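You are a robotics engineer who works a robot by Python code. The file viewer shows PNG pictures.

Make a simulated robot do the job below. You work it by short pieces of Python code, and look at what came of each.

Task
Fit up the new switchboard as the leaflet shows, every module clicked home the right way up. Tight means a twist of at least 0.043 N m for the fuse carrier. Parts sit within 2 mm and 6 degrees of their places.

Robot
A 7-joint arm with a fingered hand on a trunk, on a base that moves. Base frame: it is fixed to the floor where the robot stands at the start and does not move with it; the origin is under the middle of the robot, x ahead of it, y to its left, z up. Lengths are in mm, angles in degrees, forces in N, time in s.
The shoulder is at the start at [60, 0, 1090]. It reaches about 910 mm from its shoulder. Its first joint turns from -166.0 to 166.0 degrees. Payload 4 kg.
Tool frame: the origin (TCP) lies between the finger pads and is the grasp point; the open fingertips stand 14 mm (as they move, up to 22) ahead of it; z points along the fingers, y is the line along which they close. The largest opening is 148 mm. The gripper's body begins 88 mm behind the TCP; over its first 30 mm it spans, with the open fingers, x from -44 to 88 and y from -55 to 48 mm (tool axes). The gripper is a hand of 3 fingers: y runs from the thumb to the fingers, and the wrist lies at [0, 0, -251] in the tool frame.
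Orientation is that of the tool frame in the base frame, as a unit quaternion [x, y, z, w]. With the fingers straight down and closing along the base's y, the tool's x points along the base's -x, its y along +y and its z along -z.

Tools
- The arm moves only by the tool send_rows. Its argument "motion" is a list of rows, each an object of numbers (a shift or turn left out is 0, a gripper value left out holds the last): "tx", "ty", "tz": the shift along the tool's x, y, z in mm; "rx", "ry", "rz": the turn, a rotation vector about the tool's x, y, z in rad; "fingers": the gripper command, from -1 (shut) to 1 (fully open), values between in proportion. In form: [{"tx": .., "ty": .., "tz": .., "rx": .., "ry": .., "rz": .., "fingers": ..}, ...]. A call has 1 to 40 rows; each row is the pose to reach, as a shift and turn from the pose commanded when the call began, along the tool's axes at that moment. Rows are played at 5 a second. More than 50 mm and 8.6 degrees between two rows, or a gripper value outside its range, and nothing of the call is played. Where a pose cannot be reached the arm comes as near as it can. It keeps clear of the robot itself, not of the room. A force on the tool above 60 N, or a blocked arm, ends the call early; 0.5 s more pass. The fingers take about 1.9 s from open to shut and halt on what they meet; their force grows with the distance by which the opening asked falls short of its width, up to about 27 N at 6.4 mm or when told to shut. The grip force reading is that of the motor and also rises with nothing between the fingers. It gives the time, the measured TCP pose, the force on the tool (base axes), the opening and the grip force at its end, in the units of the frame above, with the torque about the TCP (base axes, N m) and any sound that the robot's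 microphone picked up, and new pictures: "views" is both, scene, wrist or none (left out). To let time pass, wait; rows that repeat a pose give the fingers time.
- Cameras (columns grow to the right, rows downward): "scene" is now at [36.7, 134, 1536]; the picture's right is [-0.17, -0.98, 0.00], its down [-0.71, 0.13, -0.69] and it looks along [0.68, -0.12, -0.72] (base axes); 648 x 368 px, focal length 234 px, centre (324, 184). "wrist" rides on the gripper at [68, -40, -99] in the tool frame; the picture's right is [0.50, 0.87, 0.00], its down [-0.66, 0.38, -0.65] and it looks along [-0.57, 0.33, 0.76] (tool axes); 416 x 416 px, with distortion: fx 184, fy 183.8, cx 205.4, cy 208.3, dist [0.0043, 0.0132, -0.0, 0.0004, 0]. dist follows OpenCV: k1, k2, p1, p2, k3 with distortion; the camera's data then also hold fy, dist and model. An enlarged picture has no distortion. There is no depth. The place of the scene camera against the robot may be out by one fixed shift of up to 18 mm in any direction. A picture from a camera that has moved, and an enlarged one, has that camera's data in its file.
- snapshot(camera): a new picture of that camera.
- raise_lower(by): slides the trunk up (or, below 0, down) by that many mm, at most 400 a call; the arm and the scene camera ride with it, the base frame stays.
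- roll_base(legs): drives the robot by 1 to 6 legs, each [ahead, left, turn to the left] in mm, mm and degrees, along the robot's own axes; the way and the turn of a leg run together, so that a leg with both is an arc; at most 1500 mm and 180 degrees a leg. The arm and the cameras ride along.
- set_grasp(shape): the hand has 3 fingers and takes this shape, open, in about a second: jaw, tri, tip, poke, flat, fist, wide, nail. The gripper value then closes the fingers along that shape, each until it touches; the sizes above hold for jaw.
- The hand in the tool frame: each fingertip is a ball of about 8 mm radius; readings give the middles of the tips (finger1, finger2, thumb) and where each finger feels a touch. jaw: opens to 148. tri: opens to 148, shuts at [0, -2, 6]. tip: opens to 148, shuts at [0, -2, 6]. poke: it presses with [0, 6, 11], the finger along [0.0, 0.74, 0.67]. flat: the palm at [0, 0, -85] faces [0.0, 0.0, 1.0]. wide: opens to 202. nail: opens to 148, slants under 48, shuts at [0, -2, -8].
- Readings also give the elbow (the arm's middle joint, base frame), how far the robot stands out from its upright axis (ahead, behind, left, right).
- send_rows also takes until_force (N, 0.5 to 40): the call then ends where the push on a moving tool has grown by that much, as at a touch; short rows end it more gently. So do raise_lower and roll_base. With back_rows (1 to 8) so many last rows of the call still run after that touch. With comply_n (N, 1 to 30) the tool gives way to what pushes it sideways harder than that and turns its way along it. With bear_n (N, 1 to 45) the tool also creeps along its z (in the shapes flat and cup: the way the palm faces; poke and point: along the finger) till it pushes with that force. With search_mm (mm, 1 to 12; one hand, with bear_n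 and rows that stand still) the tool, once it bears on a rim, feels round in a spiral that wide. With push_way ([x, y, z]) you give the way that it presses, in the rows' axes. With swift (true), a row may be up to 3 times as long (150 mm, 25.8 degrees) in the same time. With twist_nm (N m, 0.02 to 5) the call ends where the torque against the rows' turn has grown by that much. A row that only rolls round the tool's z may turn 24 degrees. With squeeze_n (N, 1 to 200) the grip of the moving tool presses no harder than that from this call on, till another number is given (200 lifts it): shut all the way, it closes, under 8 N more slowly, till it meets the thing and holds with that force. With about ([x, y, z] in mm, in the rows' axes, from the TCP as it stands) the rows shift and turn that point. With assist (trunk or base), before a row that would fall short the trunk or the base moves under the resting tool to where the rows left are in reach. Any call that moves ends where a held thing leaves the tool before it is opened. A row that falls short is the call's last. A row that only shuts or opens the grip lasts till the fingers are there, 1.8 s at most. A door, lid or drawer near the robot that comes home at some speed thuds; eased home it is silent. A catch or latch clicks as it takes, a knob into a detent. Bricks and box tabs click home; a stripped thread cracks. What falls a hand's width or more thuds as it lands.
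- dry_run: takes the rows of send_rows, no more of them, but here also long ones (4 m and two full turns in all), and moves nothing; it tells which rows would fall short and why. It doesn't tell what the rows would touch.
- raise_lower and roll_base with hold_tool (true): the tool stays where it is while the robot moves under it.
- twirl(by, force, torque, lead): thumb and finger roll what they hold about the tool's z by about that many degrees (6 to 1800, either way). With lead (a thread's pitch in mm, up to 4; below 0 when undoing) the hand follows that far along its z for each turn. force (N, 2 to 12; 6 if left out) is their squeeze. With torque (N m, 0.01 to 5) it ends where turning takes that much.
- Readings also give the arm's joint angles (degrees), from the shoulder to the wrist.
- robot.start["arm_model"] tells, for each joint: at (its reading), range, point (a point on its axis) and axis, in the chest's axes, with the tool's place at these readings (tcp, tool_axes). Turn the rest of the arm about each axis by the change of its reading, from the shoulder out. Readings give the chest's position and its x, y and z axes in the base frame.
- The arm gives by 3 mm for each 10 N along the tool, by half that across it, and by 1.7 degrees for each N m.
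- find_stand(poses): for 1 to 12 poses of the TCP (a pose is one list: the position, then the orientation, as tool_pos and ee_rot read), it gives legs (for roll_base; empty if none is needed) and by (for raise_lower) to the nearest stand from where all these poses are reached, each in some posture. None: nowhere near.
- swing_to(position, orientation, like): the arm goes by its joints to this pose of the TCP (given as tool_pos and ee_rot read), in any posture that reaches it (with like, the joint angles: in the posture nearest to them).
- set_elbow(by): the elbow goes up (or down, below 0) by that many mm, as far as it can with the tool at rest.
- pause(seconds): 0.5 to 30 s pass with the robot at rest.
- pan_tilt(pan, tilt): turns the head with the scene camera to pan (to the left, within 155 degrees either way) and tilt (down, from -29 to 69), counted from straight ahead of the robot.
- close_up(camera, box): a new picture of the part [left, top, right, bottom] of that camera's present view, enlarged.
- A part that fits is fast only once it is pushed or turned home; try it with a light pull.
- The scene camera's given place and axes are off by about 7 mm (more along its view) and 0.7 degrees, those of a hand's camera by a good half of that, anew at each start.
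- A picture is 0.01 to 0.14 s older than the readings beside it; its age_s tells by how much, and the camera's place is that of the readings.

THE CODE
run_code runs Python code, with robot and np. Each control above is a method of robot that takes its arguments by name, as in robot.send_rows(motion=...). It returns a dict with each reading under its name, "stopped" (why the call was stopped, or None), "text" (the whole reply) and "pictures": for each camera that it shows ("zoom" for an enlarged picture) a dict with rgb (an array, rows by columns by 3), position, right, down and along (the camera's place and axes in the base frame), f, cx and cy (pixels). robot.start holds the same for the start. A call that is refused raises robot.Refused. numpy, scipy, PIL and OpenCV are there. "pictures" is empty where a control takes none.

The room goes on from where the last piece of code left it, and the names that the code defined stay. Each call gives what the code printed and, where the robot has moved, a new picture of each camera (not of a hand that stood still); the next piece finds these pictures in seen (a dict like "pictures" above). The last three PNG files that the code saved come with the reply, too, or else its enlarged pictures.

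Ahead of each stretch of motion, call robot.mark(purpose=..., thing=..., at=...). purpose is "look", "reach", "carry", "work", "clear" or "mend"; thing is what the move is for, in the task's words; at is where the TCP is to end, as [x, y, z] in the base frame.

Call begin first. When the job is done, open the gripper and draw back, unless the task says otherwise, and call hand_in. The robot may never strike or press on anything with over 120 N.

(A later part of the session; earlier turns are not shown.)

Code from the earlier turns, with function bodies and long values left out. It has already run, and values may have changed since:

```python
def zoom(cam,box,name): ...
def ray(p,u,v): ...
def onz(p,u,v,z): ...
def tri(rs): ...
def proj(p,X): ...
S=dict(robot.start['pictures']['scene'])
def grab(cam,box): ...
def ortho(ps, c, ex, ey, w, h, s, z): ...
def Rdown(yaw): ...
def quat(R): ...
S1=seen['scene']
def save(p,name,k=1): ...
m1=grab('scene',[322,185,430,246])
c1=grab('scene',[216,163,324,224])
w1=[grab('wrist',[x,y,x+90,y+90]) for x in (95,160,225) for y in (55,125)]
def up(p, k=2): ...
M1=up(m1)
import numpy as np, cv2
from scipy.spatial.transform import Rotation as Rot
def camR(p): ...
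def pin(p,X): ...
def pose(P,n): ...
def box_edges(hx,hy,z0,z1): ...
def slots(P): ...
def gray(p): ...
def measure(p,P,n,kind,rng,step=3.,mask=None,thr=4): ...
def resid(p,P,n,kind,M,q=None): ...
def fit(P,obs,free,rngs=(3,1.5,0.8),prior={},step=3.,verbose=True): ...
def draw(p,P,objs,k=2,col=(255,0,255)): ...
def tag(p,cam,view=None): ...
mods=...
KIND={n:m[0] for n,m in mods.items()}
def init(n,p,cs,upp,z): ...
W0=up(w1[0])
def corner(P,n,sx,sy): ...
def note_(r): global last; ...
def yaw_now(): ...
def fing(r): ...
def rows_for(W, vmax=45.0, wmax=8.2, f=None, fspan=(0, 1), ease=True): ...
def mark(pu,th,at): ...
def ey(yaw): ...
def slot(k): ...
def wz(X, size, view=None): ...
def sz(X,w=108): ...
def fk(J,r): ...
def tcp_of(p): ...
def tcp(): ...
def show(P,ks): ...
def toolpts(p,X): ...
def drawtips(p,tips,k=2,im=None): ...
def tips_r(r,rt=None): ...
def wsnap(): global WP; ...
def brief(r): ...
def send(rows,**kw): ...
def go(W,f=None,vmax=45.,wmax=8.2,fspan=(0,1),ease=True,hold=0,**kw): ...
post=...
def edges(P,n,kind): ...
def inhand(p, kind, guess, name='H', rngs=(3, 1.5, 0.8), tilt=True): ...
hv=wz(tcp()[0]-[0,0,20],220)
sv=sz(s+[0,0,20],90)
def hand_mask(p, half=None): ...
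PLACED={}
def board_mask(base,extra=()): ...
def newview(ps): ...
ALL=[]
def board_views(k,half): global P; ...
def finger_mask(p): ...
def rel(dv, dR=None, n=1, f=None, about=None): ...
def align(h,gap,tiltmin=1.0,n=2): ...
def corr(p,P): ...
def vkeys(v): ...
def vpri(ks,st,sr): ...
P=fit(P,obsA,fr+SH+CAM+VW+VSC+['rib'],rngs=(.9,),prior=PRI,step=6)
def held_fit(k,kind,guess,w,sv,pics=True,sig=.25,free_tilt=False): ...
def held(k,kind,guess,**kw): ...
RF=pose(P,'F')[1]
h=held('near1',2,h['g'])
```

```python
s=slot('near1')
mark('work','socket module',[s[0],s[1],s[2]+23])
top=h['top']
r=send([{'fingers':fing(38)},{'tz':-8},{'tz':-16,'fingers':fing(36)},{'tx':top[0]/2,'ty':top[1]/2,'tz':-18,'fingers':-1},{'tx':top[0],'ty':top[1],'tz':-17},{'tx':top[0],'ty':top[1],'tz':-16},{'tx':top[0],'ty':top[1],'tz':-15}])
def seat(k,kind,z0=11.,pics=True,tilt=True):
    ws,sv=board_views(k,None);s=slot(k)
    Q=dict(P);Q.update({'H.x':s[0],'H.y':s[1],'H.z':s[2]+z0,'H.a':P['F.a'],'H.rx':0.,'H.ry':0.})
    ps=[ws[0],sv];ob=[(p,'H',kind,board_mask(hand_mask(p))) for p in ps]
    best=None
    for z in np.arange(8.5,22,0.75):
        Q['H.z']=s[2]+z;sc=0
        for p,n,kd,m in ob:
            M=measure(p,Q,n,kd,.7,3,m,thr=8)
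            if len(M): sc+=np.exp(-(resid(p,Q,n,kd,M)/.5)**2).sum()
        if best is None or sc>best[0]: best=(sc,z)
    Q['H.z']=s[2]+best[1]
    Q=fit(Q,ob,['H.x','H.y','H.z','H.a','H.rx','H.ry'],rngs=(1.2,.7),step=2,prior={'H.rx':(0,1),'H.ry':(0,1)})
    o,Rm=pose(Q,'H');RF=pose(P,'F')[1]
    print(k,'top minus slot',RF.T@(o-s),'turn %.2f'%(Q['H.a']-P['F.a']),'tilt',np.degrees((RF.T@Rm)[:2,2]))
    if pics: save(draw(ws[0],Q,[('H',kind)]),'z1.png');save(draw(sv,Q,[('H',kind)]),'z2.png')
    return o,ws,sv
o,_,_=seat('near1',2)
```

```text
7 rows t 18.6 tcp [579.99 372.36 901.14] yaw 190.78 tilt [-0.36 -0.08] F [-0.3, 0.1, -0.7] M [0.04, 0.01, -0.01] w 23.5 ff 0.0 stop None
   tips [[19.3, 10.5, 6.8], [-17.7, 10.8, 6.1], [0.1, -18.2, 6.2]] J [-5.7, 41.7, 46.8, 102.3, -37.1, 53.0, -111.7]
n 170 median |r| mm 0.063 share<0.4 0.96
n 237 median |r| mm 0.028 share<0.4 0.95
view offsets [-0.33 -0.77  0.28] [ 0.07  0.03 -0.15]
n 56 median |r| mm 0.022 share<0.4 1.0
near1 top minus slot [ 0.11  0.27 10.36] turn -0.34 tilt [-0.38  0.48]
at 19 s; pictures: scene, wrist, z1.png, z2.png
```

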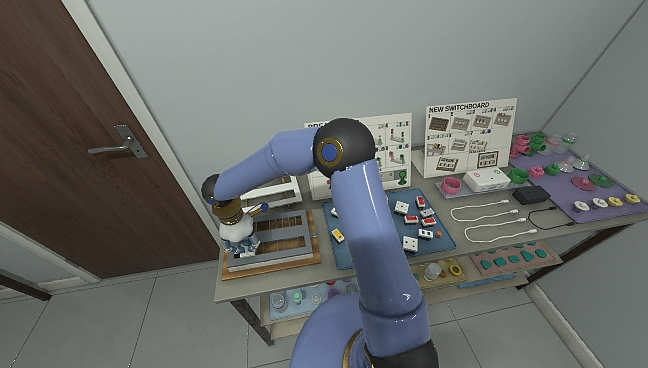

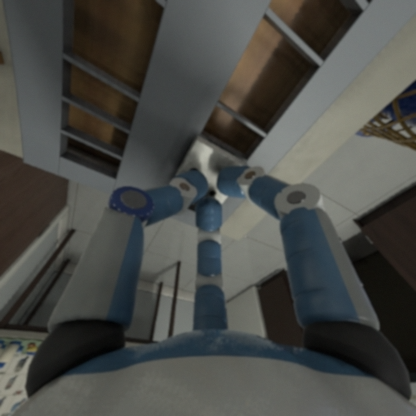

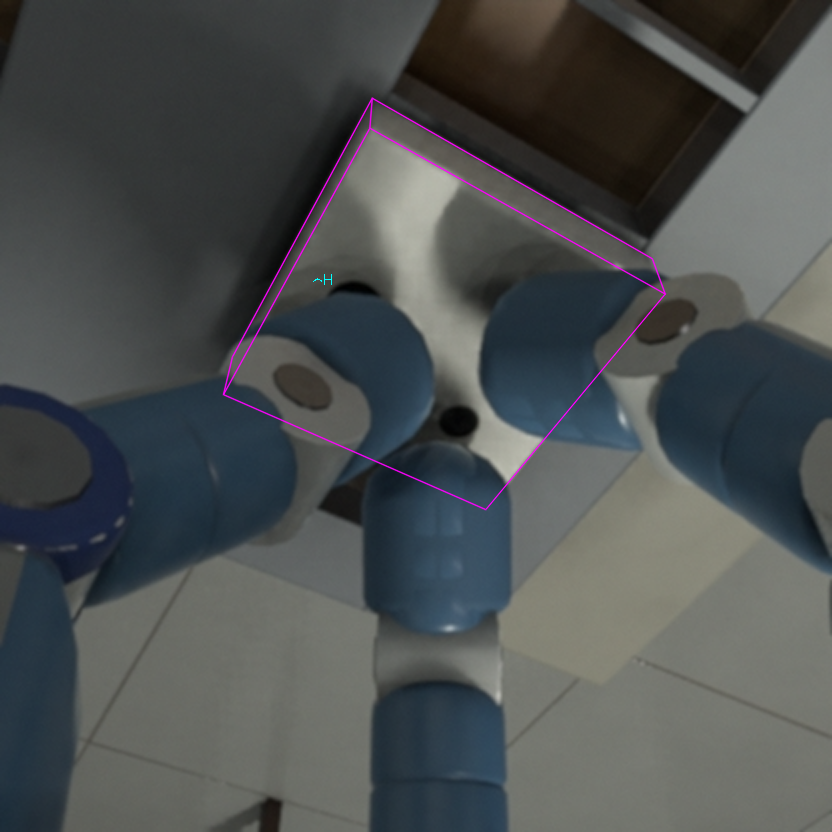

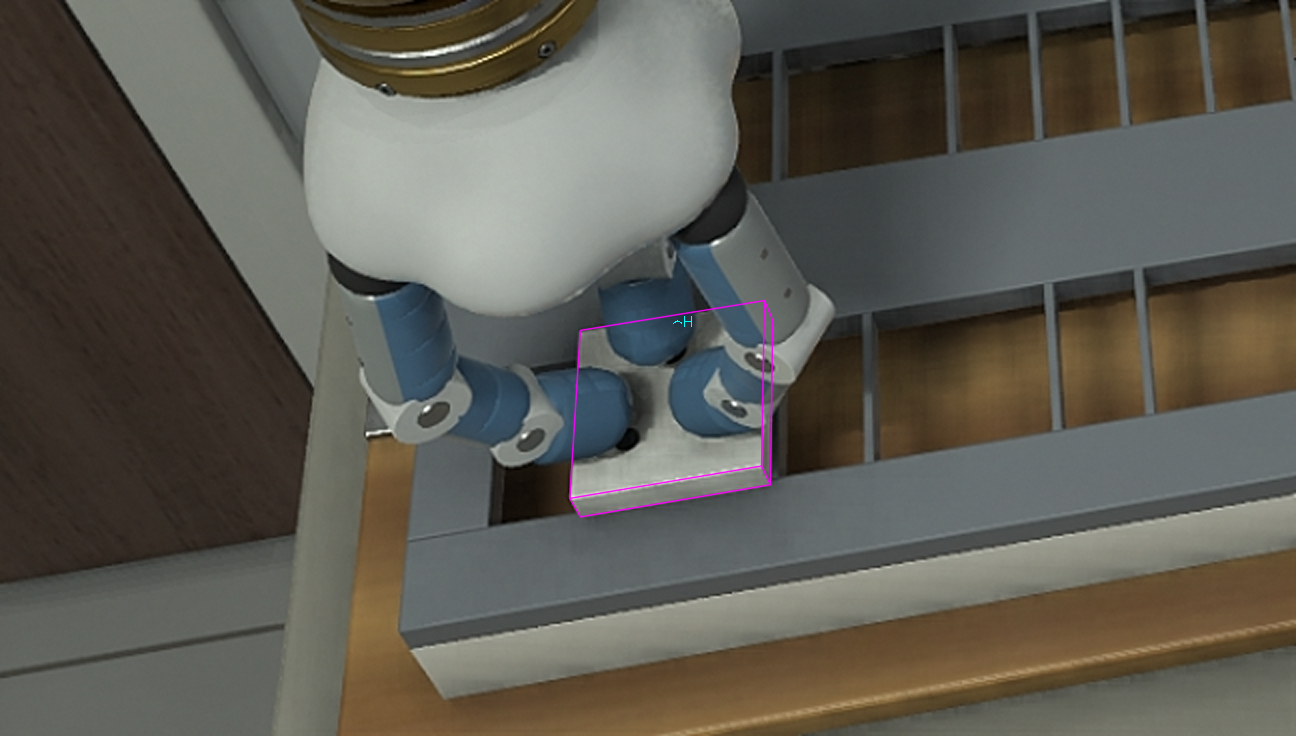

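```python
r=send([{'tz':z} for z in(5,8,10,12,14,16,18)],until_force=15)
print(r['text'])
o,_,_=seat('near1',2)
```

```text
7 rows t 20.9 tcp [581.23 373.54 895.46] yaw 190.82 tilt [-0.08  0.27] F [0.0, -0.3, 2.1] M [0.0, -0.03, 0.04] w 0.0 ff 14.1 stop stopped in row 6: the force on the tool changed by as much as was asked; the commanded pose now lies on the row's line, as far along as the tool got
   tips [[5.9, 4.6, 6.4], [-4.7, 4.8, 5.8], [0.1, -5.5, 6.5]] J [-6.1, 42.2, 46.2, 102.6, -37.8, 51.8, -111.2]
   heard: snap
   stopped in row 6: the force on the tool changed by as much as was asked; the commanded pose now lies on the row's line, as far along as the tool got
t: 20.9
tool_pos: [579.7, 373.0, 895.1]
ee_rot: [0.771, -0.637, -0.002, -0.003]
contact_force: [0.0, -0.3, 2.1]
moment: [0.0, -0.03, 0.04]
grip_width: 0.0
finger_force: 14.1
shape: jaw
fingertips: [[5.9, 4.6, 6.4], [-4.7, 4.8, 5.8], [0.1, -5.5, 6.5]]
joint angles: [-6.1, 42.2, 46.2, 102.6, -37.8, 51.8, -111.2]
elbow: [511.1, 105.9, 1325.2]
joints allow a turn about the tool's z of: [360.0, -80.0]
trunk travel left (down, up): [-526.0, 64.0]
robot x, y, heading: [223.8, 2.0, 10.3]
stands out: [478.0, 351.0, 354.0, 277.0]
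chest position: [222.5, 2.4, 1090.1]
chest axes: [[0.9841, 0.1776, -0.0001], [-0.1776, 0.9841, -0.0001], [0.0, 0.0001, 1.0]]
head pan, tilt: [-10.0, 46.4]
heard: snap
stopped in row 6: the force on the tool changed by as much as was asked; the commanded pose now lies on the row's line, as far along as the tool got
n 171 median |r| mm 0.053 share<0.4 0.76
n 248 median |r| mm 0.034 share<0.4 0.93
view offsets [-0.91 -0.22 -0.1 ] [ 0.11  0.02 -0.14]
n 78 median |r| mm 0.023 share<0.4 0.96
near1 top minus slot [ 0.21 -0.13 10.37] turn -0.17 tilt [0.35 0.01]
at 21 s; pictures: scene, wrist, z1.png, z2.png
```

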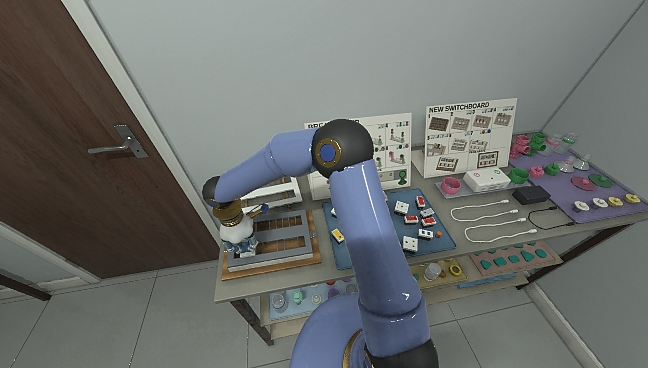

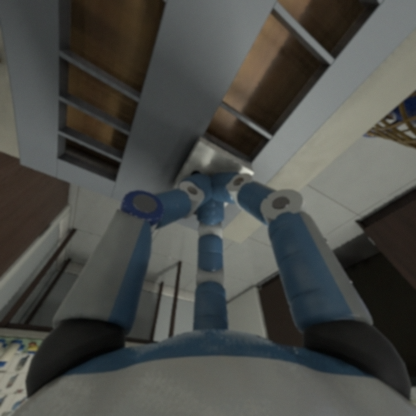

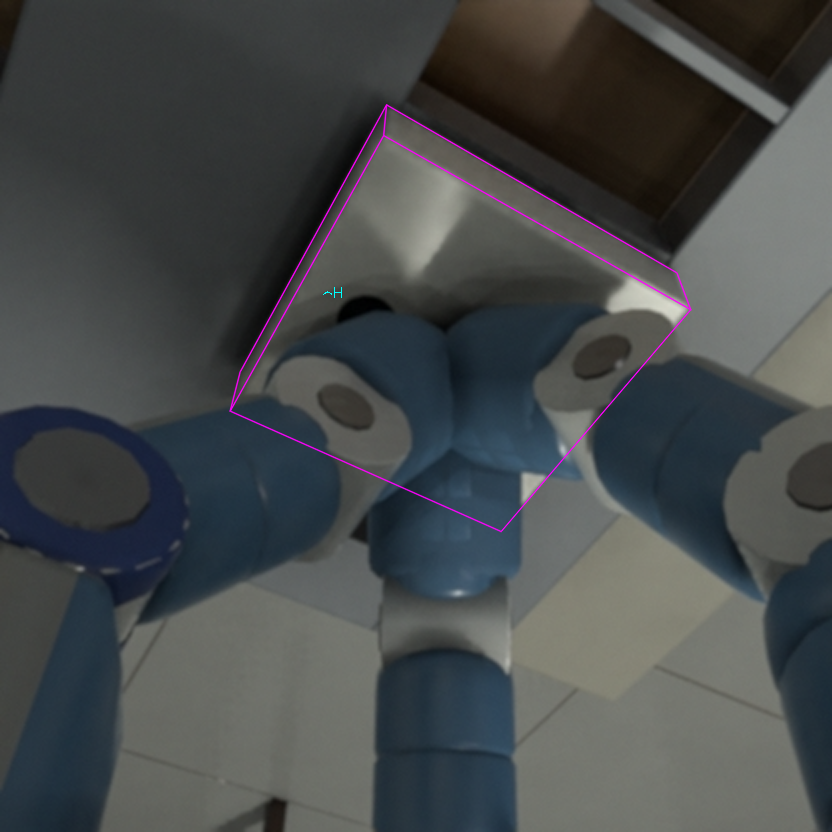

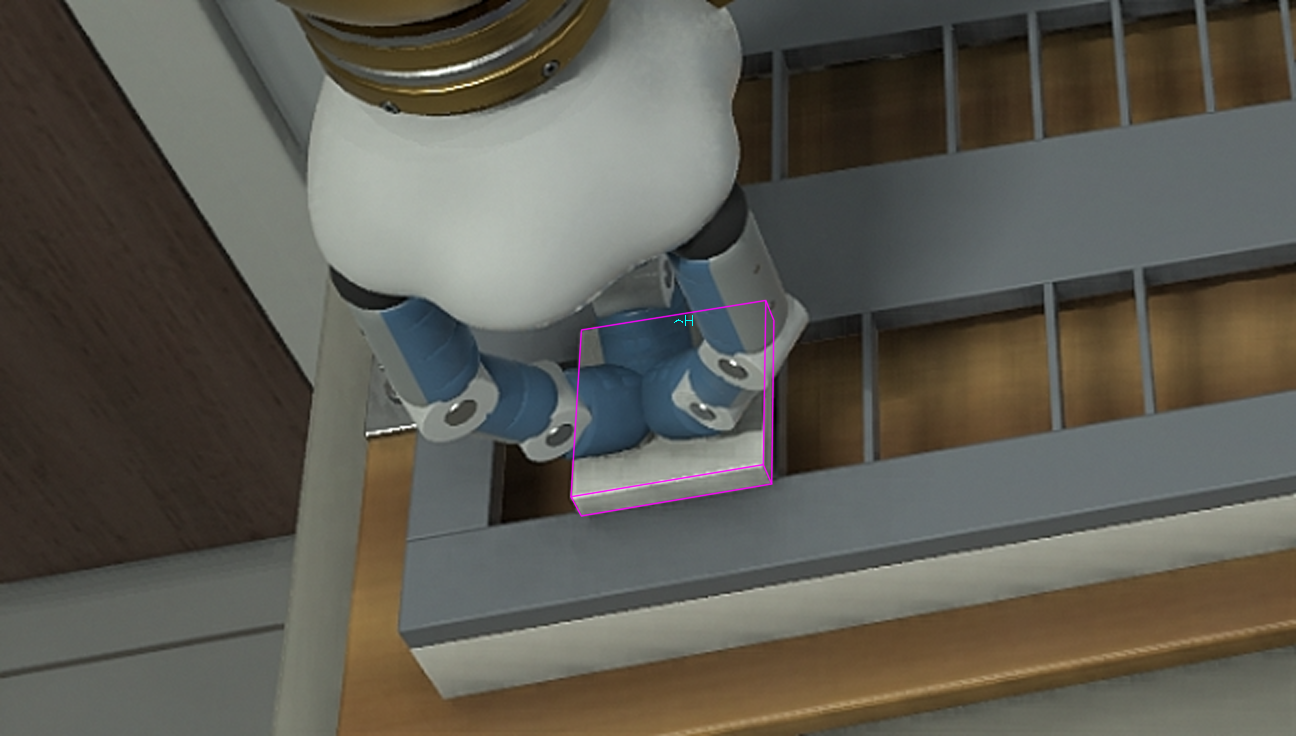

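```python
PLACED['near1']='sa'
TRAY=[n for n in mods if n!='sa']
kn=onz(corr(M1,P),580,166,P['ztray']-16);fu=onz(corr(W0,P),359,141,P['ztray']-8);print(kn,fu)
def rect_d(n,X):
    o,R=pose(P,n);l=(X-o[:2])@R[:2,:2];hx=22.25;hy=11 if KIND[n]==1 else 22.2
    d=abs(l)-[hx,hy];return np.linalg.norm(np.maximum(d,0),axis=1)+np.minimum(d.max(1),0)
def clear(n,yaw,off,r,others):
    o=pose(P,n)[0][:2]-off*ey(yaw)[:2];out=[];th=np.linspace(0,6.283,24)
    for da in(-60,60,180):
        d=ey(yaw+da)[:2];e=ey(yaw+da+90)[:2]
        X=o+d*(r+1)+np.outer(9*np.cos(th),d)+np.outer(10.5*np.sin(th),e)
        m=min([(rect_d(k,X).min(),k) for k in others if k!=n]+[(np.linalg.norm(X-kn[:2],axis=1).min()-11,'knob'),(np.linalg.norm(X-fu[:2],axis=1).min()-7,'fuse')])
        out.append((round(float(m[0]),1),m[1],round(float(rect_d(n,X).min()),1)))
    return out
rest=list(TRAY)
for n in ['sb','sc','usb','r1','r3','r2','dim','g2','g1','g3','g4','yel','grn','blk','wht']:
    o=pose(P,n)[0];ad=np.degrees(np.arctan2(o[1]-13,o[0]-282))
    for k in((0,90,180,270) if KIND[n]==2 else (0,180)):
        yaw=(P[n+'.a']+k-ad+180)%360-180+ad
        print(n,k,'yaw %.0f j7~%.0f'%(yaw,ad-yaw),clear(n,yaw,*((3,40) if KIND[n]==2 else (8,27)),rest))
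    rest.remove(n)
```

```text
Traceback (most recent call last):
  File "code28", line 4, in <module>
    kn=onz(corr(M1,P),580,166,P['ztray']-16);fu=onz(corr(W0,P),359,141,P['ztray']-8);print(kn,fu)
           ~~~~^^^^^^
  File "code22", line 3, in corr
    k=p['cam'];R=camR(p)
      ~^^^^^^^
KeyError: 'cam'
at 21 s; pictures: none, as the robot has not moved
```

```python
kn=onz(corr(up(m1),P),580,166,P['ztray']-16);fu=onz(corr(up(w1[0]),P),359,141,P['ztray']-8);print(kn,fu)
def rect_d(n,X):
    o,R=pose(P,n);l=(X-o[:2])@R[:2,:2];hx=22.25;hy=11 if KIND[n]==1 else 22.2
    d=abs(l)-[hx,hy];return np.linalg.norm(np.maximum(d,0),axis=1)+np.minimum(d.max(1),0)
def clear(n,yaw,off,r,others,side=0):
    o=pose(P,n)[0][:2]-off*ey(yaw)[:2]+side*ey(yaw+90)[:2];out=[];th=np.linspace(0,6.283,24)
    for da in(-60,60,180):
        d=ey(yaw+da)[:2];e=ey(yaw+da+90)[:2]
        X=o+d*(r+1)+np.outer(9*np.cos(th),d)+np.outer(10.5*np.sin(th),e)
        m=min([(rect_d(k,X).min(),k) for k in others if k!=n]+[(np.linalg.norm(X-kn[:2],axis=1).min()-11,'knob'),(np.linalg.norm(X-fu[:2],axis=1).min()-7,'fuse')])
        out.append((round(float(m[0]),1),m[1],round(float(rect_d(n,X).min()),1)))
    return out
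rest=list(TRAY)
for n in ['sb','sc','usb','r1','r3','r2','dim','g2','g1','g3','g4','yel','grn','blk','wht']:
    o=pose(P,n)[0];ad=np.degrees(np.arctan2(o[1]-13,o[0]-282))
    for k in((0,90,180,270) if KIND[n]==2 else (0,180)):
        yaw=(P[n+'.a']+k-ad+180)%360-180+ad
        print(n,k,'yaw %.0f j7~%.0f'%(yaw,ad-yaw),clear(n,yaw,*((3,40) if KIND[n]==2 else (8,27)),rest))
    rest.remove(n)
```

```text
[821.13 -49.76 838.59] [ 660.3  -267.85  846.59]
sb 0 yaw 61 j7~-64 [(33.7, 'knob', 3.9), (40.0, 'grn', 3.9), (9.2, 'blk', 12.8)]
sb 90 yaw 151 j7~-154 [(26.3, 'grn', 3.9), (28.4, 'blk', 3.9), (27.1, 'knob', 12.9)]
sb 180 yaw -119 j7~116 [(28.6, 'g1', 3.9), (9.5, 'blk', 3.9), (29.7, 'grn', 12.8)]
sb 270 yaw -29 j7~26 [(-2.1, 'blk', 3.9), (48.4, 'grn', 3.9), (30.1, 'g1', 12.9)]
sc 0 yaw 74 j7~-101 [(35.6, 'usb', 3.9), (38.5, 'wht', 3.9), (33.3, 'usb', 12.8)]
sc 90 yaw -196 j7~169 [(16.3, 'wht', 3.9), (51.1, 'usb', 3.9), (17.3, 'usb', 12.9)]
sc 180 yaw -106 j7~79 [(70.1, 'usb', 3.9), (4.0, 'usb', 3.9), (10.9, 'wht', 12.8)]
sc 270 yaw -16 j7~-11 [(16.0, 'usb', 3.9), (23.5, 'wht', 3.9), (58.2, 'wht', 12.9)]
usb 0 yaw 75 j7~-107 [(1.4, 'r2', 3.9), (49.9, 'r2', 3.9), (4.8, 'fuse', 4.8)]
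usb 180 yaw -105 j7~73 [(42.4, 'fuse', 3.9), (3.2, 'r2', 3.9), (29.0, 'r1', 4.8)]
r1 0 yaw 92 j7~-116 [(-4.2, 'dim', 3.9), (34.6, 'r2', 3.9), (-3.4, 'r2', 4.8)]
r1 180 yaw -88 j7~64 [(22.4, 'r2', 3.9), (3.8, 'dim', 3.9), (23.0, 'dim', 4.8)]
r3 0 yaw -182 j7~156 [(19.2, 'dim', 3.9), (17.5, 'g4', 3.9), (64.2, 'dim', 4.8)]
r3 180 yaw -2 j7~-24 [(29.0, 'g4', 3.9), (24.9, 'dim', 3.9), (-0.9, 'g4', 4.8)]
r2 0 yaw -78 j7~47 [(10.9, 'fuse', 3.9), (-8.7, 'g4', 3.9), (29.4, 'g4', 4.8)]
r2 180 yaw 102 j7~-133 [(-6.4, 'g4', 3.9), (15.8, 'fuse', 3.9), (19.2, 'g4', 4.8)]
dim 0 yaw -23 j7~4 [(24.5, 'g4', 3.9), (10.5, 'g3', 3.9), (29.3, 'blk', 12.8)]
dim 90 yaw 67 j7~-86 [(32.0, 'g3', 3.9), (11.9, 'blk', 3.9), (15.8, 'g4', 12.9)]
dim 180 yaw 157 j7~-176 [(9.5, 'blk', 3.9), (30.2, 'g4', 3.9), (51.7, 'g3', 12.8)]
dim 270 yaw -113 j7~94 [(46.6, 'blk', 3.9), (47.8, 'g4', 3.9), (10.0, 'g3', 12.9)]
g2 0 yaw -99 j7~93 [(49.2, 'wht', 3.9), (1.2, 'g1', 3.9), (17.9, 'g1', 4.8)]
g2 180 yaw 81 j7~-87 [(-0.6, 'g1', 3.9), (46.4, 'g1', 3.9), (13.3, 'wht', 4.8)]
g1 0 yaw -88 j7~83 [(33.1, 'wht', 3.9), (34.7, 'wht', 3.9), (39.7, 'yel', 4.8)]
g1 180 yaw 92 j7~-97 [(46.9, 'wht', 3.9), (45.2, 'wht', 3.9), (4.6, 'wht', 4.8)]
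g3 0 yaw 14 j7~-26 [(52.7, 'knob', 3.9), (4.7, 'knob', 3.9), (14.9, 'blk', 4.8)]
g3 180 yaw -166 j7~154 [(7.8, 'knob', 3.9), (52.7, 'blk', 3.9), (34.6, 'knob', 4.8)]
g4 0 yaw -69 j7~39 [(48.0, 'fuse', 3.9), (95.8, 'fuse', 3.9), (71.5, 'fuse', 4.8)]
g4 180 yaw 111 j7~-141 [(94.1, 'fuse', 3.9), (46.1, 'fuse', 3.9), (82.3, 'fuse', 4.8)]
yel 0 yaw 34 j7~-23 [(48.5, 'grn', 3.9), (84.6, 'grn', 3.9), (96.7, 'grn', 4.8)]
yel 180 yaw -146 j7~157 [(92.1, 'grn', 3.9), (57.4, 'grn', 3.9), (48.8, 'grn', 4.8)]
grn 0 yaw 63 j7~-54 [(116.0, 'knob', 3.9), (150.8, 'blk', 3.9), (102.3, 'blk', 4.8)]
grn 180 yaw -117 j7~126 [(139.8, 'blk', 3.9), (110.0, 'knob', 3.9), (154.3, 'knob', 4.8)]
blk 0 yaw -55 j7~43 [(55.2, 'wht', 3.9), (37.8, 'knob', 3.9), (51.9, 'wht', 4.8)]
blk 180 yaw 125 j7~-137 [(40.0, 'knob', 3.9), (48.6, 'wht', 3.9), (63.1, 'knob', 4.8)]
wht 0 yaw 1 j7~-16 [(147.9, 'fuse', 3.9), (151.9, 'knob', 3.9), (177.3, 'fuse', 4.8)]
wht 180 yaw -179 j7~164 [(164.0, 'knob', 3.9), (148.7, 'fuse', 3.9), (125.3, 'knob', 4.8)]
at 21 s; pictures: none, as the robot has not moved
```

```python
mv4=r'''
def true_tcp():
    return (tcp()[0]+np.array(last['tool_pos'])+[0,1.0,0])/2
def tray_views(n,near=3):
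    global P
    o=pose(P,n)[0];w=wz(o,150);nb=sorted([k for k in TRAY if k!=n],key=lambda k:np.linalg.norm(pose(P,k)[0]-o))[:near]
    ws=[w,wz(o,260)];v=newview(ws);m=hand_mask(w)
    ob=[(w,n,KIND[n],m)]+[(ws[1],k,KIND[k],m) for k in nb]
    P=fit(P,ob,v,rngs=(2.2,1.2),prior={k:(0,1) for k in v},step=3,verbose=False)
    fr=[n+'.x',n+'.y',n+'.a'];old=np.array([P[k] for k in fr]);pr={k:(0,1) for k in v};pr.update({k:(P[k],1.) for k in fr})
    P=fit(P,ob,v+fr,rngs=(1.2,.7),prior=pr,step=3)
    d=np.array([P[k] for k in v]);print('view offset',d,'module moved',np.array([P[k] for k in fr])-old)
    ALL.append((ob,v,[]));return w,tcp()[0]+d
def over(n,yaw,off,r,zh=42,via=None,name='module',comp=(0,0,0),side=0):
    o=pose(P,n)[0];g=o-off*ey(yaw)+side*ey(yaw+90)+comp;p0=tcp()[0];y0=yaw_now()
    mark('reach',name,[g[0],g[1],P['ztray']+3])
    u=(g-p0);u[2]=0;L=np.linalg.norm(u);u/=L
    W=[[*(p0+u*4)[:2],p0[2]+18,y0],[*(p0+u*min(70,L*.3))[:2],930,y0+(yaw-y0)*.25],[*(g-u*min(60,L*.25))[:2],925,y0+(yaw-y0)*.9],[g[0],g[1],g[2]+zh,yaw]]
    go(W,f=fing(r),fspan=(0.15,1))
    w,a=tray_views(n);print('tcp minus aim',a-(g-comp+[0,0,zh]))
    save(drawtips(w,last['fingertips'],im=draw(w,P,[(k,KIND[k]) for k in TRAY])),'z1.png');return a
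def down(n,a,yaw,off,dz,side=0):
    o=pose(P,n)[0];g=o-off*ey(yaw)+side*ey(yaw+90)+[0,0,dz];d=g-a;R=tcp()[1]
    dR=Rot.from_matrix(Rdown(yaw)@R.T).as_rotvec();dR[:2]*=.6
    rows=[rel([d[0]*.8,d[1]*.8,d[2]*.35],dR*.8)[0],rel([d[0],d[1],d[2]*.65],dR)[0],rel([d[0],d[1],d[2]*.88],dR)[0],rel(d,dR)[0]]
    r=send(rows);w,a=tray_views(n);R=tcp()[1];o=pose(P,n)[0]
    print('module top in tool',R.T@(o-a),'yaw err %.2f'%(yaw_now()-yaw))
    save(drawtips(w,last['fingertips'],im=draw(w,P,[(k,KIND[k]) for k in TRAY])),'z1.png');return R.T@(o-a)
def grip(n,guess,sq=14):
    r=send([{'fingers':-1}],squeeze_n=sq)
    w=wz(tcp()[0],150);newview([w])
    return held_fit('near1',KIND[n],guess,w,None,sig=1.5)
'''
open('mv4.py','w').write(mv4);exec(mv4)
yaw=P['sb.a']+90
a=over('sb',yaw,3,41,name='socket module')
```

```text
11 rows t 23.5 tcp [738.45 -19.7  893.84] yaw 150.52 tilt [-0.08 -0.34] F [-0.3, 0.2, 0.4] M [0.01, -0.02, -0.02] w 64.7 ff 0.0 stop None
   tips [[35.2, 19.6, 6.2], [-34.9, 21.0, 6.2], [0.0, -41.2, 5.8]] J [41.4, 37.2, 35.6, 104.6, -28.7, 47.6, -131.6]
n 29 median |r| mm 0.088 share<0.4 0.79
view offset [ 2.42 -0.42  1.48] module moved [0. 0. 0.]
tcp minus aim [ 1.3  -1.66 -1.27]
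at 24 s; pictures: scene, wrist, z1.png
```

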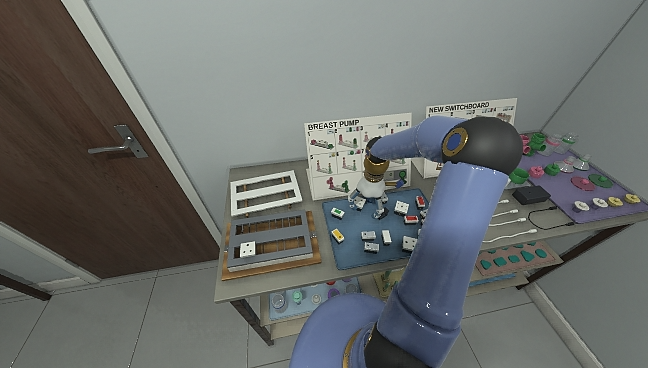

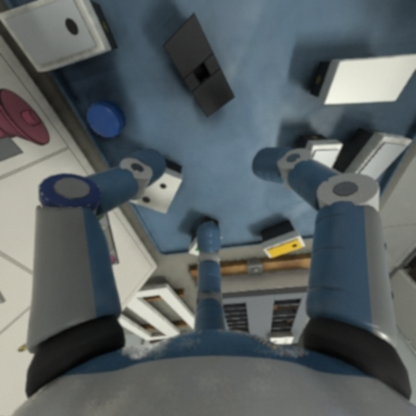

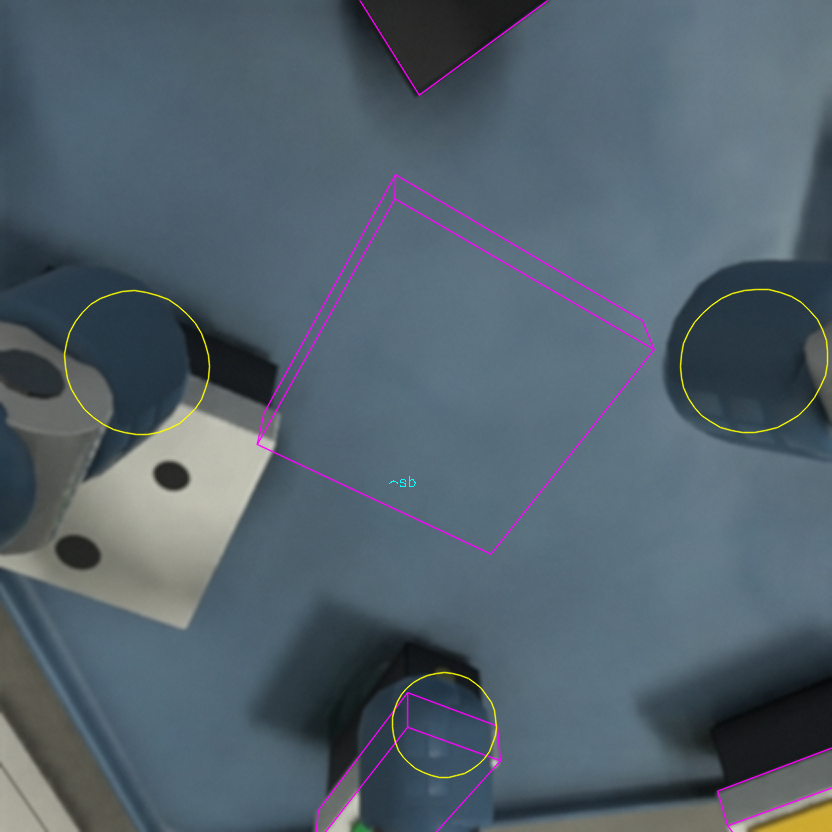

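```python
ALL.pop()
t1=sz(np.array([770,0,855.]),90);t2=sz(np.array([650,0,855.]),100)
save(draw(t1,P,[(k,KIND[k]) for k in TRAY]),'z1.png');save(draw(t2,P,[(k,KIND[k]) for k in TRAY]),'z2.png')
wa=tag(grab('wrist',[20,0,330,310]),'wr');save(draw(wa,P,[(k,KIND[k]) for k in TRAY]),'z3.png')
```

```text
at 24 s; pictures: z1.png, z2.png, z3.png
```

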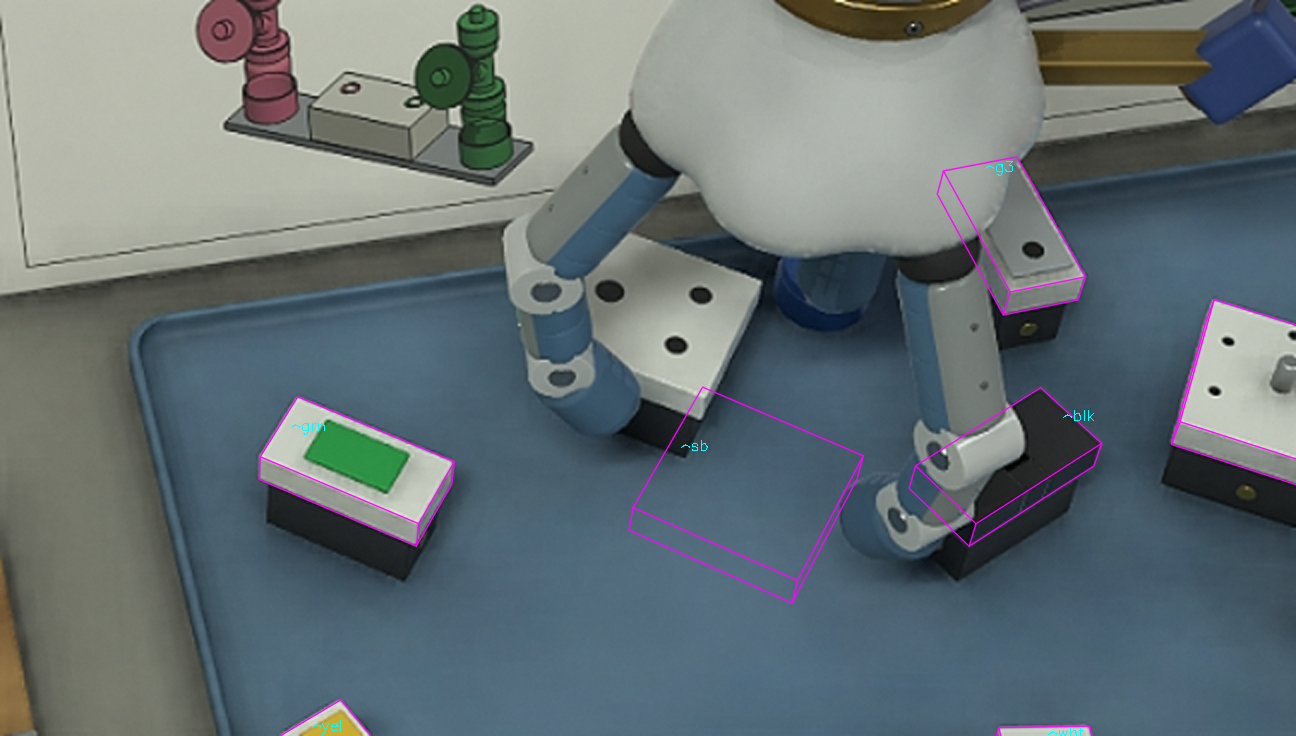

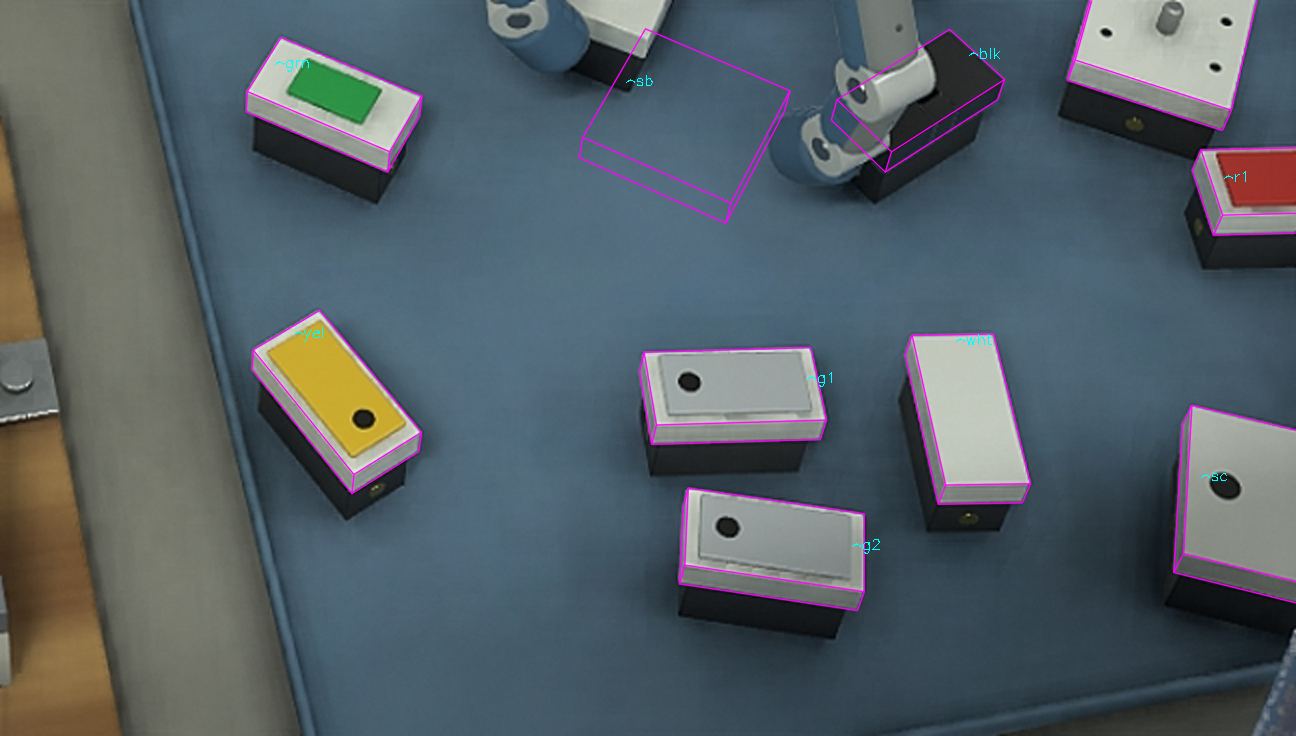

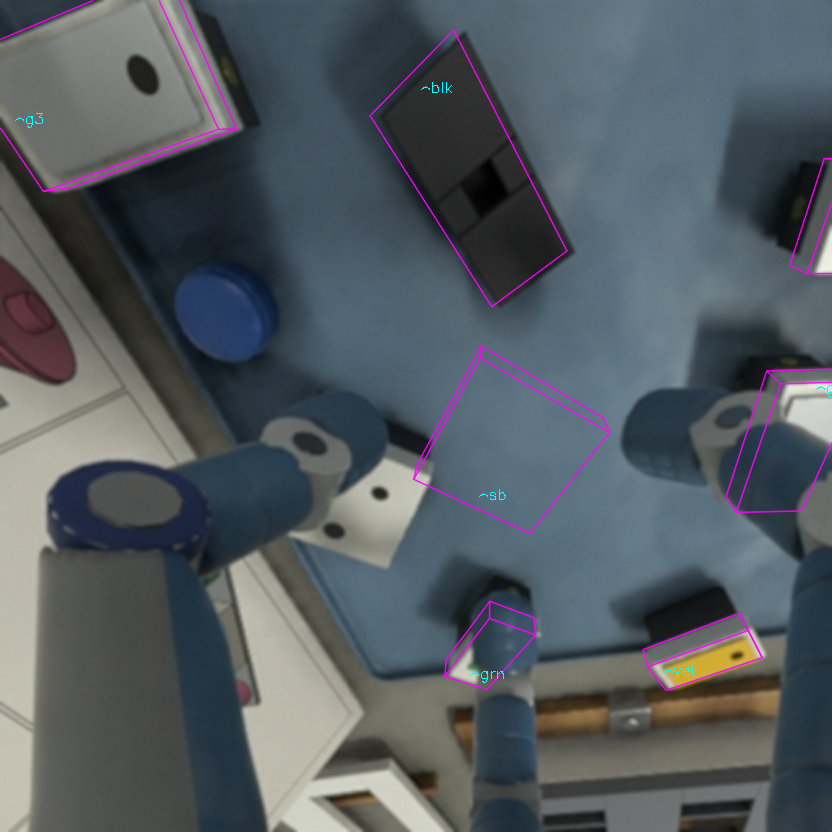

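```python
q=corr(up(t1),P);d=onz(q,762,281,P['ztray'])-onz(q,863,456,P['ztray']);P['sb.x']+=d[0];P['sb.y']+=d[1]
wb=wz(pose(P,'sb')[0],120);v=newview([wa,wb]);t1['tcp']=tcp();t1['tips']=last['fingertips']
P=fit(P,[(wa,k,1,hand_mask(wa)) for k in('blk','g3','yel','wht')],v,rngs=(3,1.5,.8),prior={k:(0,1.5) for k in v});print([P[k] for k in v])
P=fit(P,[(t1,'sb',2,finger_mask(t1)),(wb,'sb',2,finger_mask(wb))],['sb.x','sb.y','sb.a'],rngs=(2,1),step=2);show(P,['sb.x','sb.y','sb.a'])
vo=np.array([P[k] for k in v]);a=tcp()[0]+vo
print(clear('sb',P['sb.a']+90,3,41,TRAY))
tag(S,'sc');zt=P['ztray']-29-4
LB=[onz(corr(up(c1),P),1163,449,zt),onz(corr(up(m1),P),1062,16,zt)]
LT=[tri([ray(corr(S,P),*u),ray(corr(S1,P),*w)]) for u,w in[((265,100),(305,123)),((356,85),(411,113))]];print(LB,LT)
save(draw(t1,P,[('sb',2)]),'z1.png');save(draw(wb,P,[('sb',2)]),'z2.png')
```

```text
n 74 median |r| mm 0.186 share<0.4 0.61
[1.6087622156674772, -0.17566806752114017, 0.4009919329094666]
n 91 median |r| mm 0.125 share<0.4 0.92
{'sb.x': 793.07, 'sb.y': 1.34, 'sb.a': 64.08}
[(41.6, 'grn', 4.8), (31.8, 'blk', 4.8), (12.4, 'knob', 13.9)]
[array([825.11, 178.11, 821.59]), array([ 906.34, -235.09,  821.59])] [(array([ 964.59,  206.12, 1088.32]), [2.0, 2.0]), (array([1039.76, -197.89, 1089.2 ]), [0.9, 0.9])]
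at 24 s; pictures: z1.png, z2.png
```

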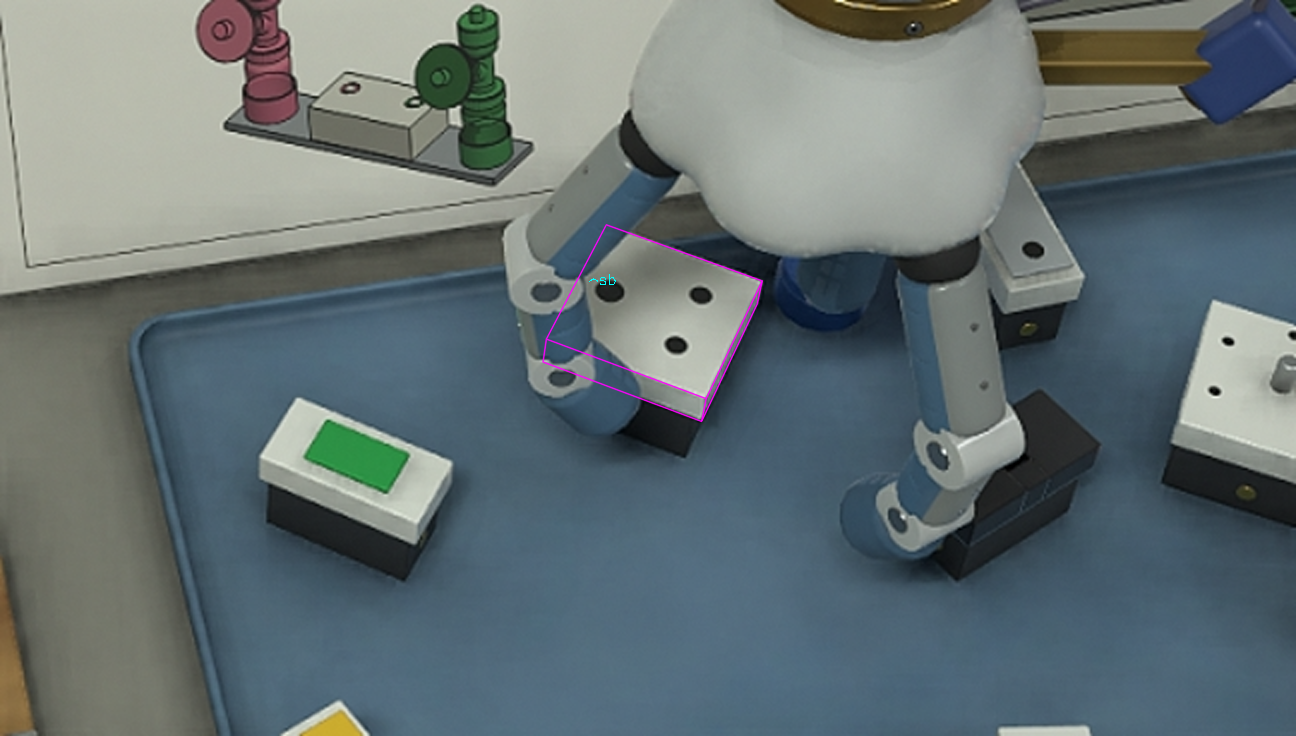

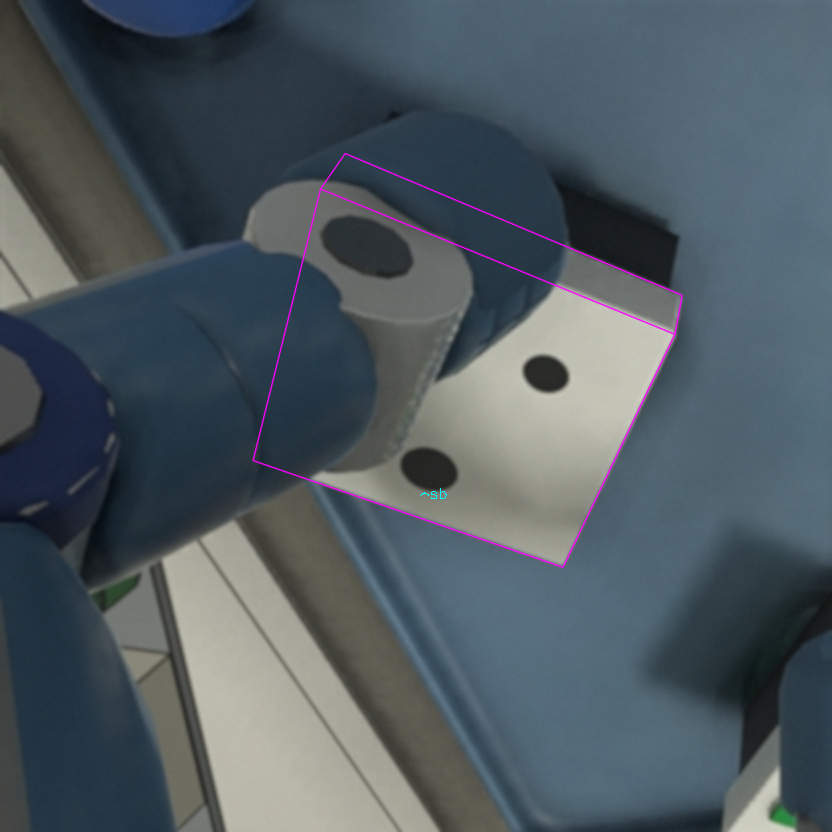

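```python
yaw=P['sb.a']+90;o=pose(P,'sb')[0];g=o-3*ey(yaw)
mark('reach','socket module',g+[0,0,3])
go([[*(g-vo+[-12,-4,38]),yaw],[*(g-vo+[0,0,26]),yaw]],vmax=25)
w,a=tray_views('sb');print(a-g)
top=down('sb',a,yaw,3,2.5)
if abs(top[0])<2.5 and abs(top[2]-2.5)<2 and abs(last['contact_force'][2])<3:
    h=grip('sb',(top[0],top[1]-1,top[2],-90))
```

```text
4 rows t 25.0 tcp [794.45  -0.58 882.23] yaw 153.60 tilt [-0.22 -0.07] F [0.3, 0.1, -0.3] M [0.0, 0.01, -0.03] w 64.7 ff 0.0 stop None
   tips [[35.2, 19.6, 6.2], [-34.9, 21.0, 6.2], [0.0, -41.2, 5.8]] J [35.5, 45.7, 34.7, 91.2, -30.5, 53.1, -133.5]
n 78 median |r| mm 0.048 share<0.4 0.92
view offset [0.04 0.22 1.32] module moved [ 0.14 -0.21 -0.18]
[-1.28 -0.4  28.96]
4 rows t 26.0 tcp [795.9   -1.79 858.33] yaw 154.47 tilt [0.21 0.04] F [0.0, 0.2, 0.8] M [0.05, 0.0, 0.02] w 64.7 ff 0.1 stop None
   tips [[35.2, 19.6, 6.2], [-34.9, 21.0, 6.2], [0.0, -41.2, 5.8]] J [34.8, 48.1, 33.4, 91.8, -32.4, 49.8, -133.0]
n 61 median |r| mm 0.022 share<0.4 0.98
view offset [-0.09  0.65 -0.74] module moved [-0.11  0.07  0.03]
module top in tool [-0.95  3.46  2.99] yaw err 0.38
1 rows t 27.7 tcp [795.8   -1.58 858.34] yaw 154.48 tilt [0.22 0.04] F [-0.6, 0.3, -0.5] M [0.0, 0.0, 0.04] w 41.6 ff 14.3 stop None
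   tips [[27.4, 14.0, 5.3], [-27.3, 14.6, 4.3], [0.1, -23.1, 5.0]] J [34.8, 48.1, 33.4, 91.8, -32.4, 49.7, -133.0]
   mean force: [0.1, 0.3, 0.06]
   touch: [[22.1, 14.5, 4.6], [-22.9, 15.0, 5.3], [0.0, -18.4, 5.3]]
n 62 median |r| mm 0.029 share<0.4 0.98
in hand top [-1.07  4.99  2.38] | bottom minus slot (up,left,z) [ 137.46 -403.74  -41.77] turn needed -53.22 tilt [-1.47  1.02] vs hand [-1.61  0.08]
at 28 s; pictures: scene, wrist, z1.png
```

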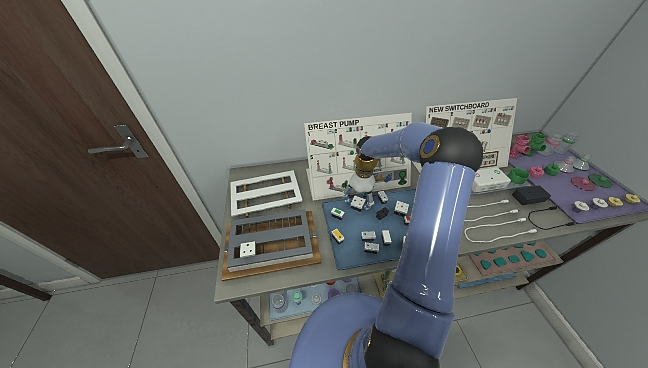

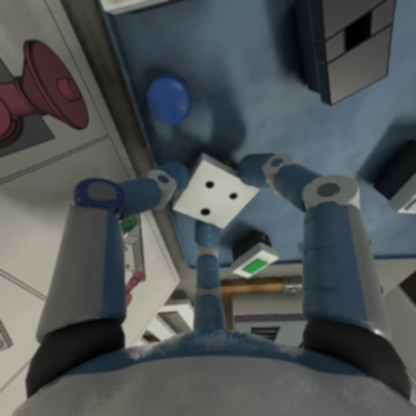

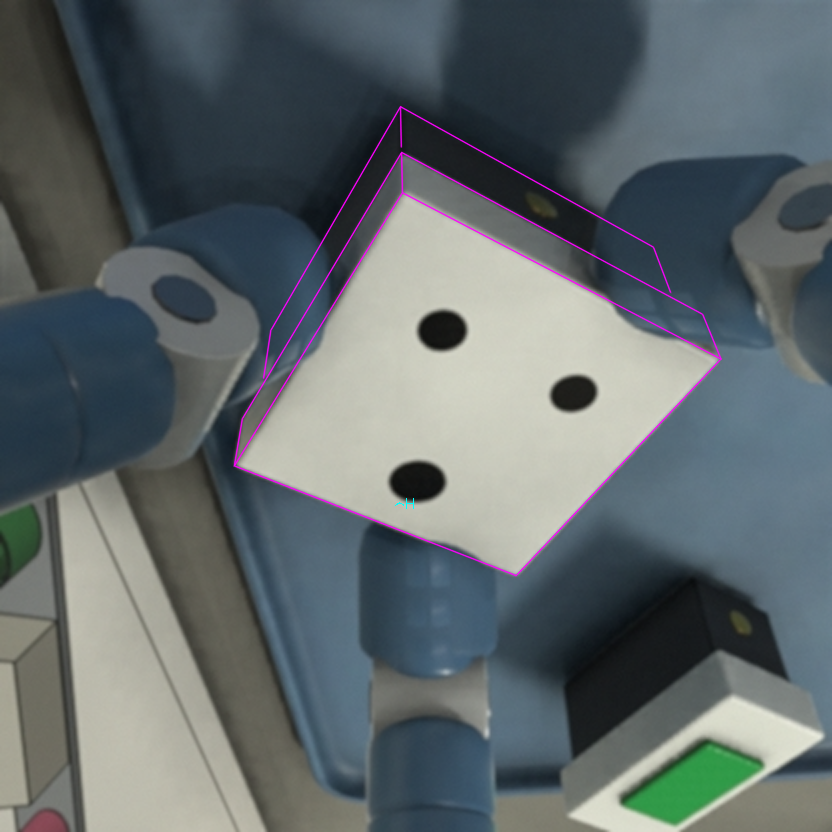

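```python
mv5=r'''
def carry(n,k,h,yaw,name,gap=8,comp=(0,0,0),zt=930,hold=0):
    global AIM
    top=h['top'];s=slot(k);t=s+[0,0,gap+P['mH']]-Rdown(yaw)@top;AIM=t.copy();t=t+comp
    p0=tcp()[0];y0=yaw_now();u=t-p0;u[2]=0;L=np.linalg.norm(u);u/=L
    mark('carry',name,AIM-[0,0,gap+6])
    if n in TRAY: TRAY.remove(n)
    go([[p0[0],p0[1],p0[2]+34,y0],[*(p0+u*55)[:2],zt,y0+(yaw-y0)*.2],[*(t-u*35)[:2],zt,y0+(yaw-y0)*.93],[*t,yaw]],hold=hold)
    g=list(h['g']);g[3]=(g[3]+180)%360-180
    return held(k,KIND[n],g)
def align(h,gap,n=2,tilt=True):
    dv=h['s']+[0,0,gap]-h['b'];dR=np.array([0,0,np.radians(h['da'])]);tl=np.cross(h['Rm'][:,2],[0,0,1])
    if tilt and np.degrees(np.linalg.norm(tl))>1.2: dR=dR+tl*.8
    b=h['b']-h['a']+tcp()[0]
    return send(rel(dv,dR,n,about=b))
'''
open('mv5.py','w').write(mv5);exec(mv5)
h=carry('sb','near3',h,P['F.a']-h['g'][3],'socket module',comp=(-1,0,1))
print(h['a']-AIM)
```

```text
11 rows t 30.4 tcp [590.49 301.61 911.  ] yaw 101.26 tilt [0.13 0.18] F [0.1, 0.5, -0.4] M [-0.02, 0.01, 0.02] w 41.8 ff 14.2 stop None
   tips [[27.5, 16.6, 5.9], [-28.1, 15.9, 6.5], [-0.6, -22.2, 4.5]] J [-8.9, 28.5, 29.2, 112.6, -19.7, 43.6, -41.4]
   touch: [[21.7, 15.7, 5.8], [-22.9, 16.5, 5.9], [0.6, -16.4, 4.0]]
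n 73 median |r| mm 0.055 share<0.4 1.0
n 246 median |r| mm 0.042 share<0.4 0.97
view offsets [-1.14 -0.44 -0.62] [ 0.1  -0.   -0.11]
n 101 median |r| mm 0.074 share<0.4 0.95
in hand top [-1.11  5.21  1.79] | bottom minus slot (up,left,z) [-3.2   2.51 10.88] turn needed -1.24 tilt [0.19 0.11] vs hand [-0.25  0.36]
[-3.53  1.69  2.27]
at 30 s; pictures: scene, wrist, z1.png, z2.png
```

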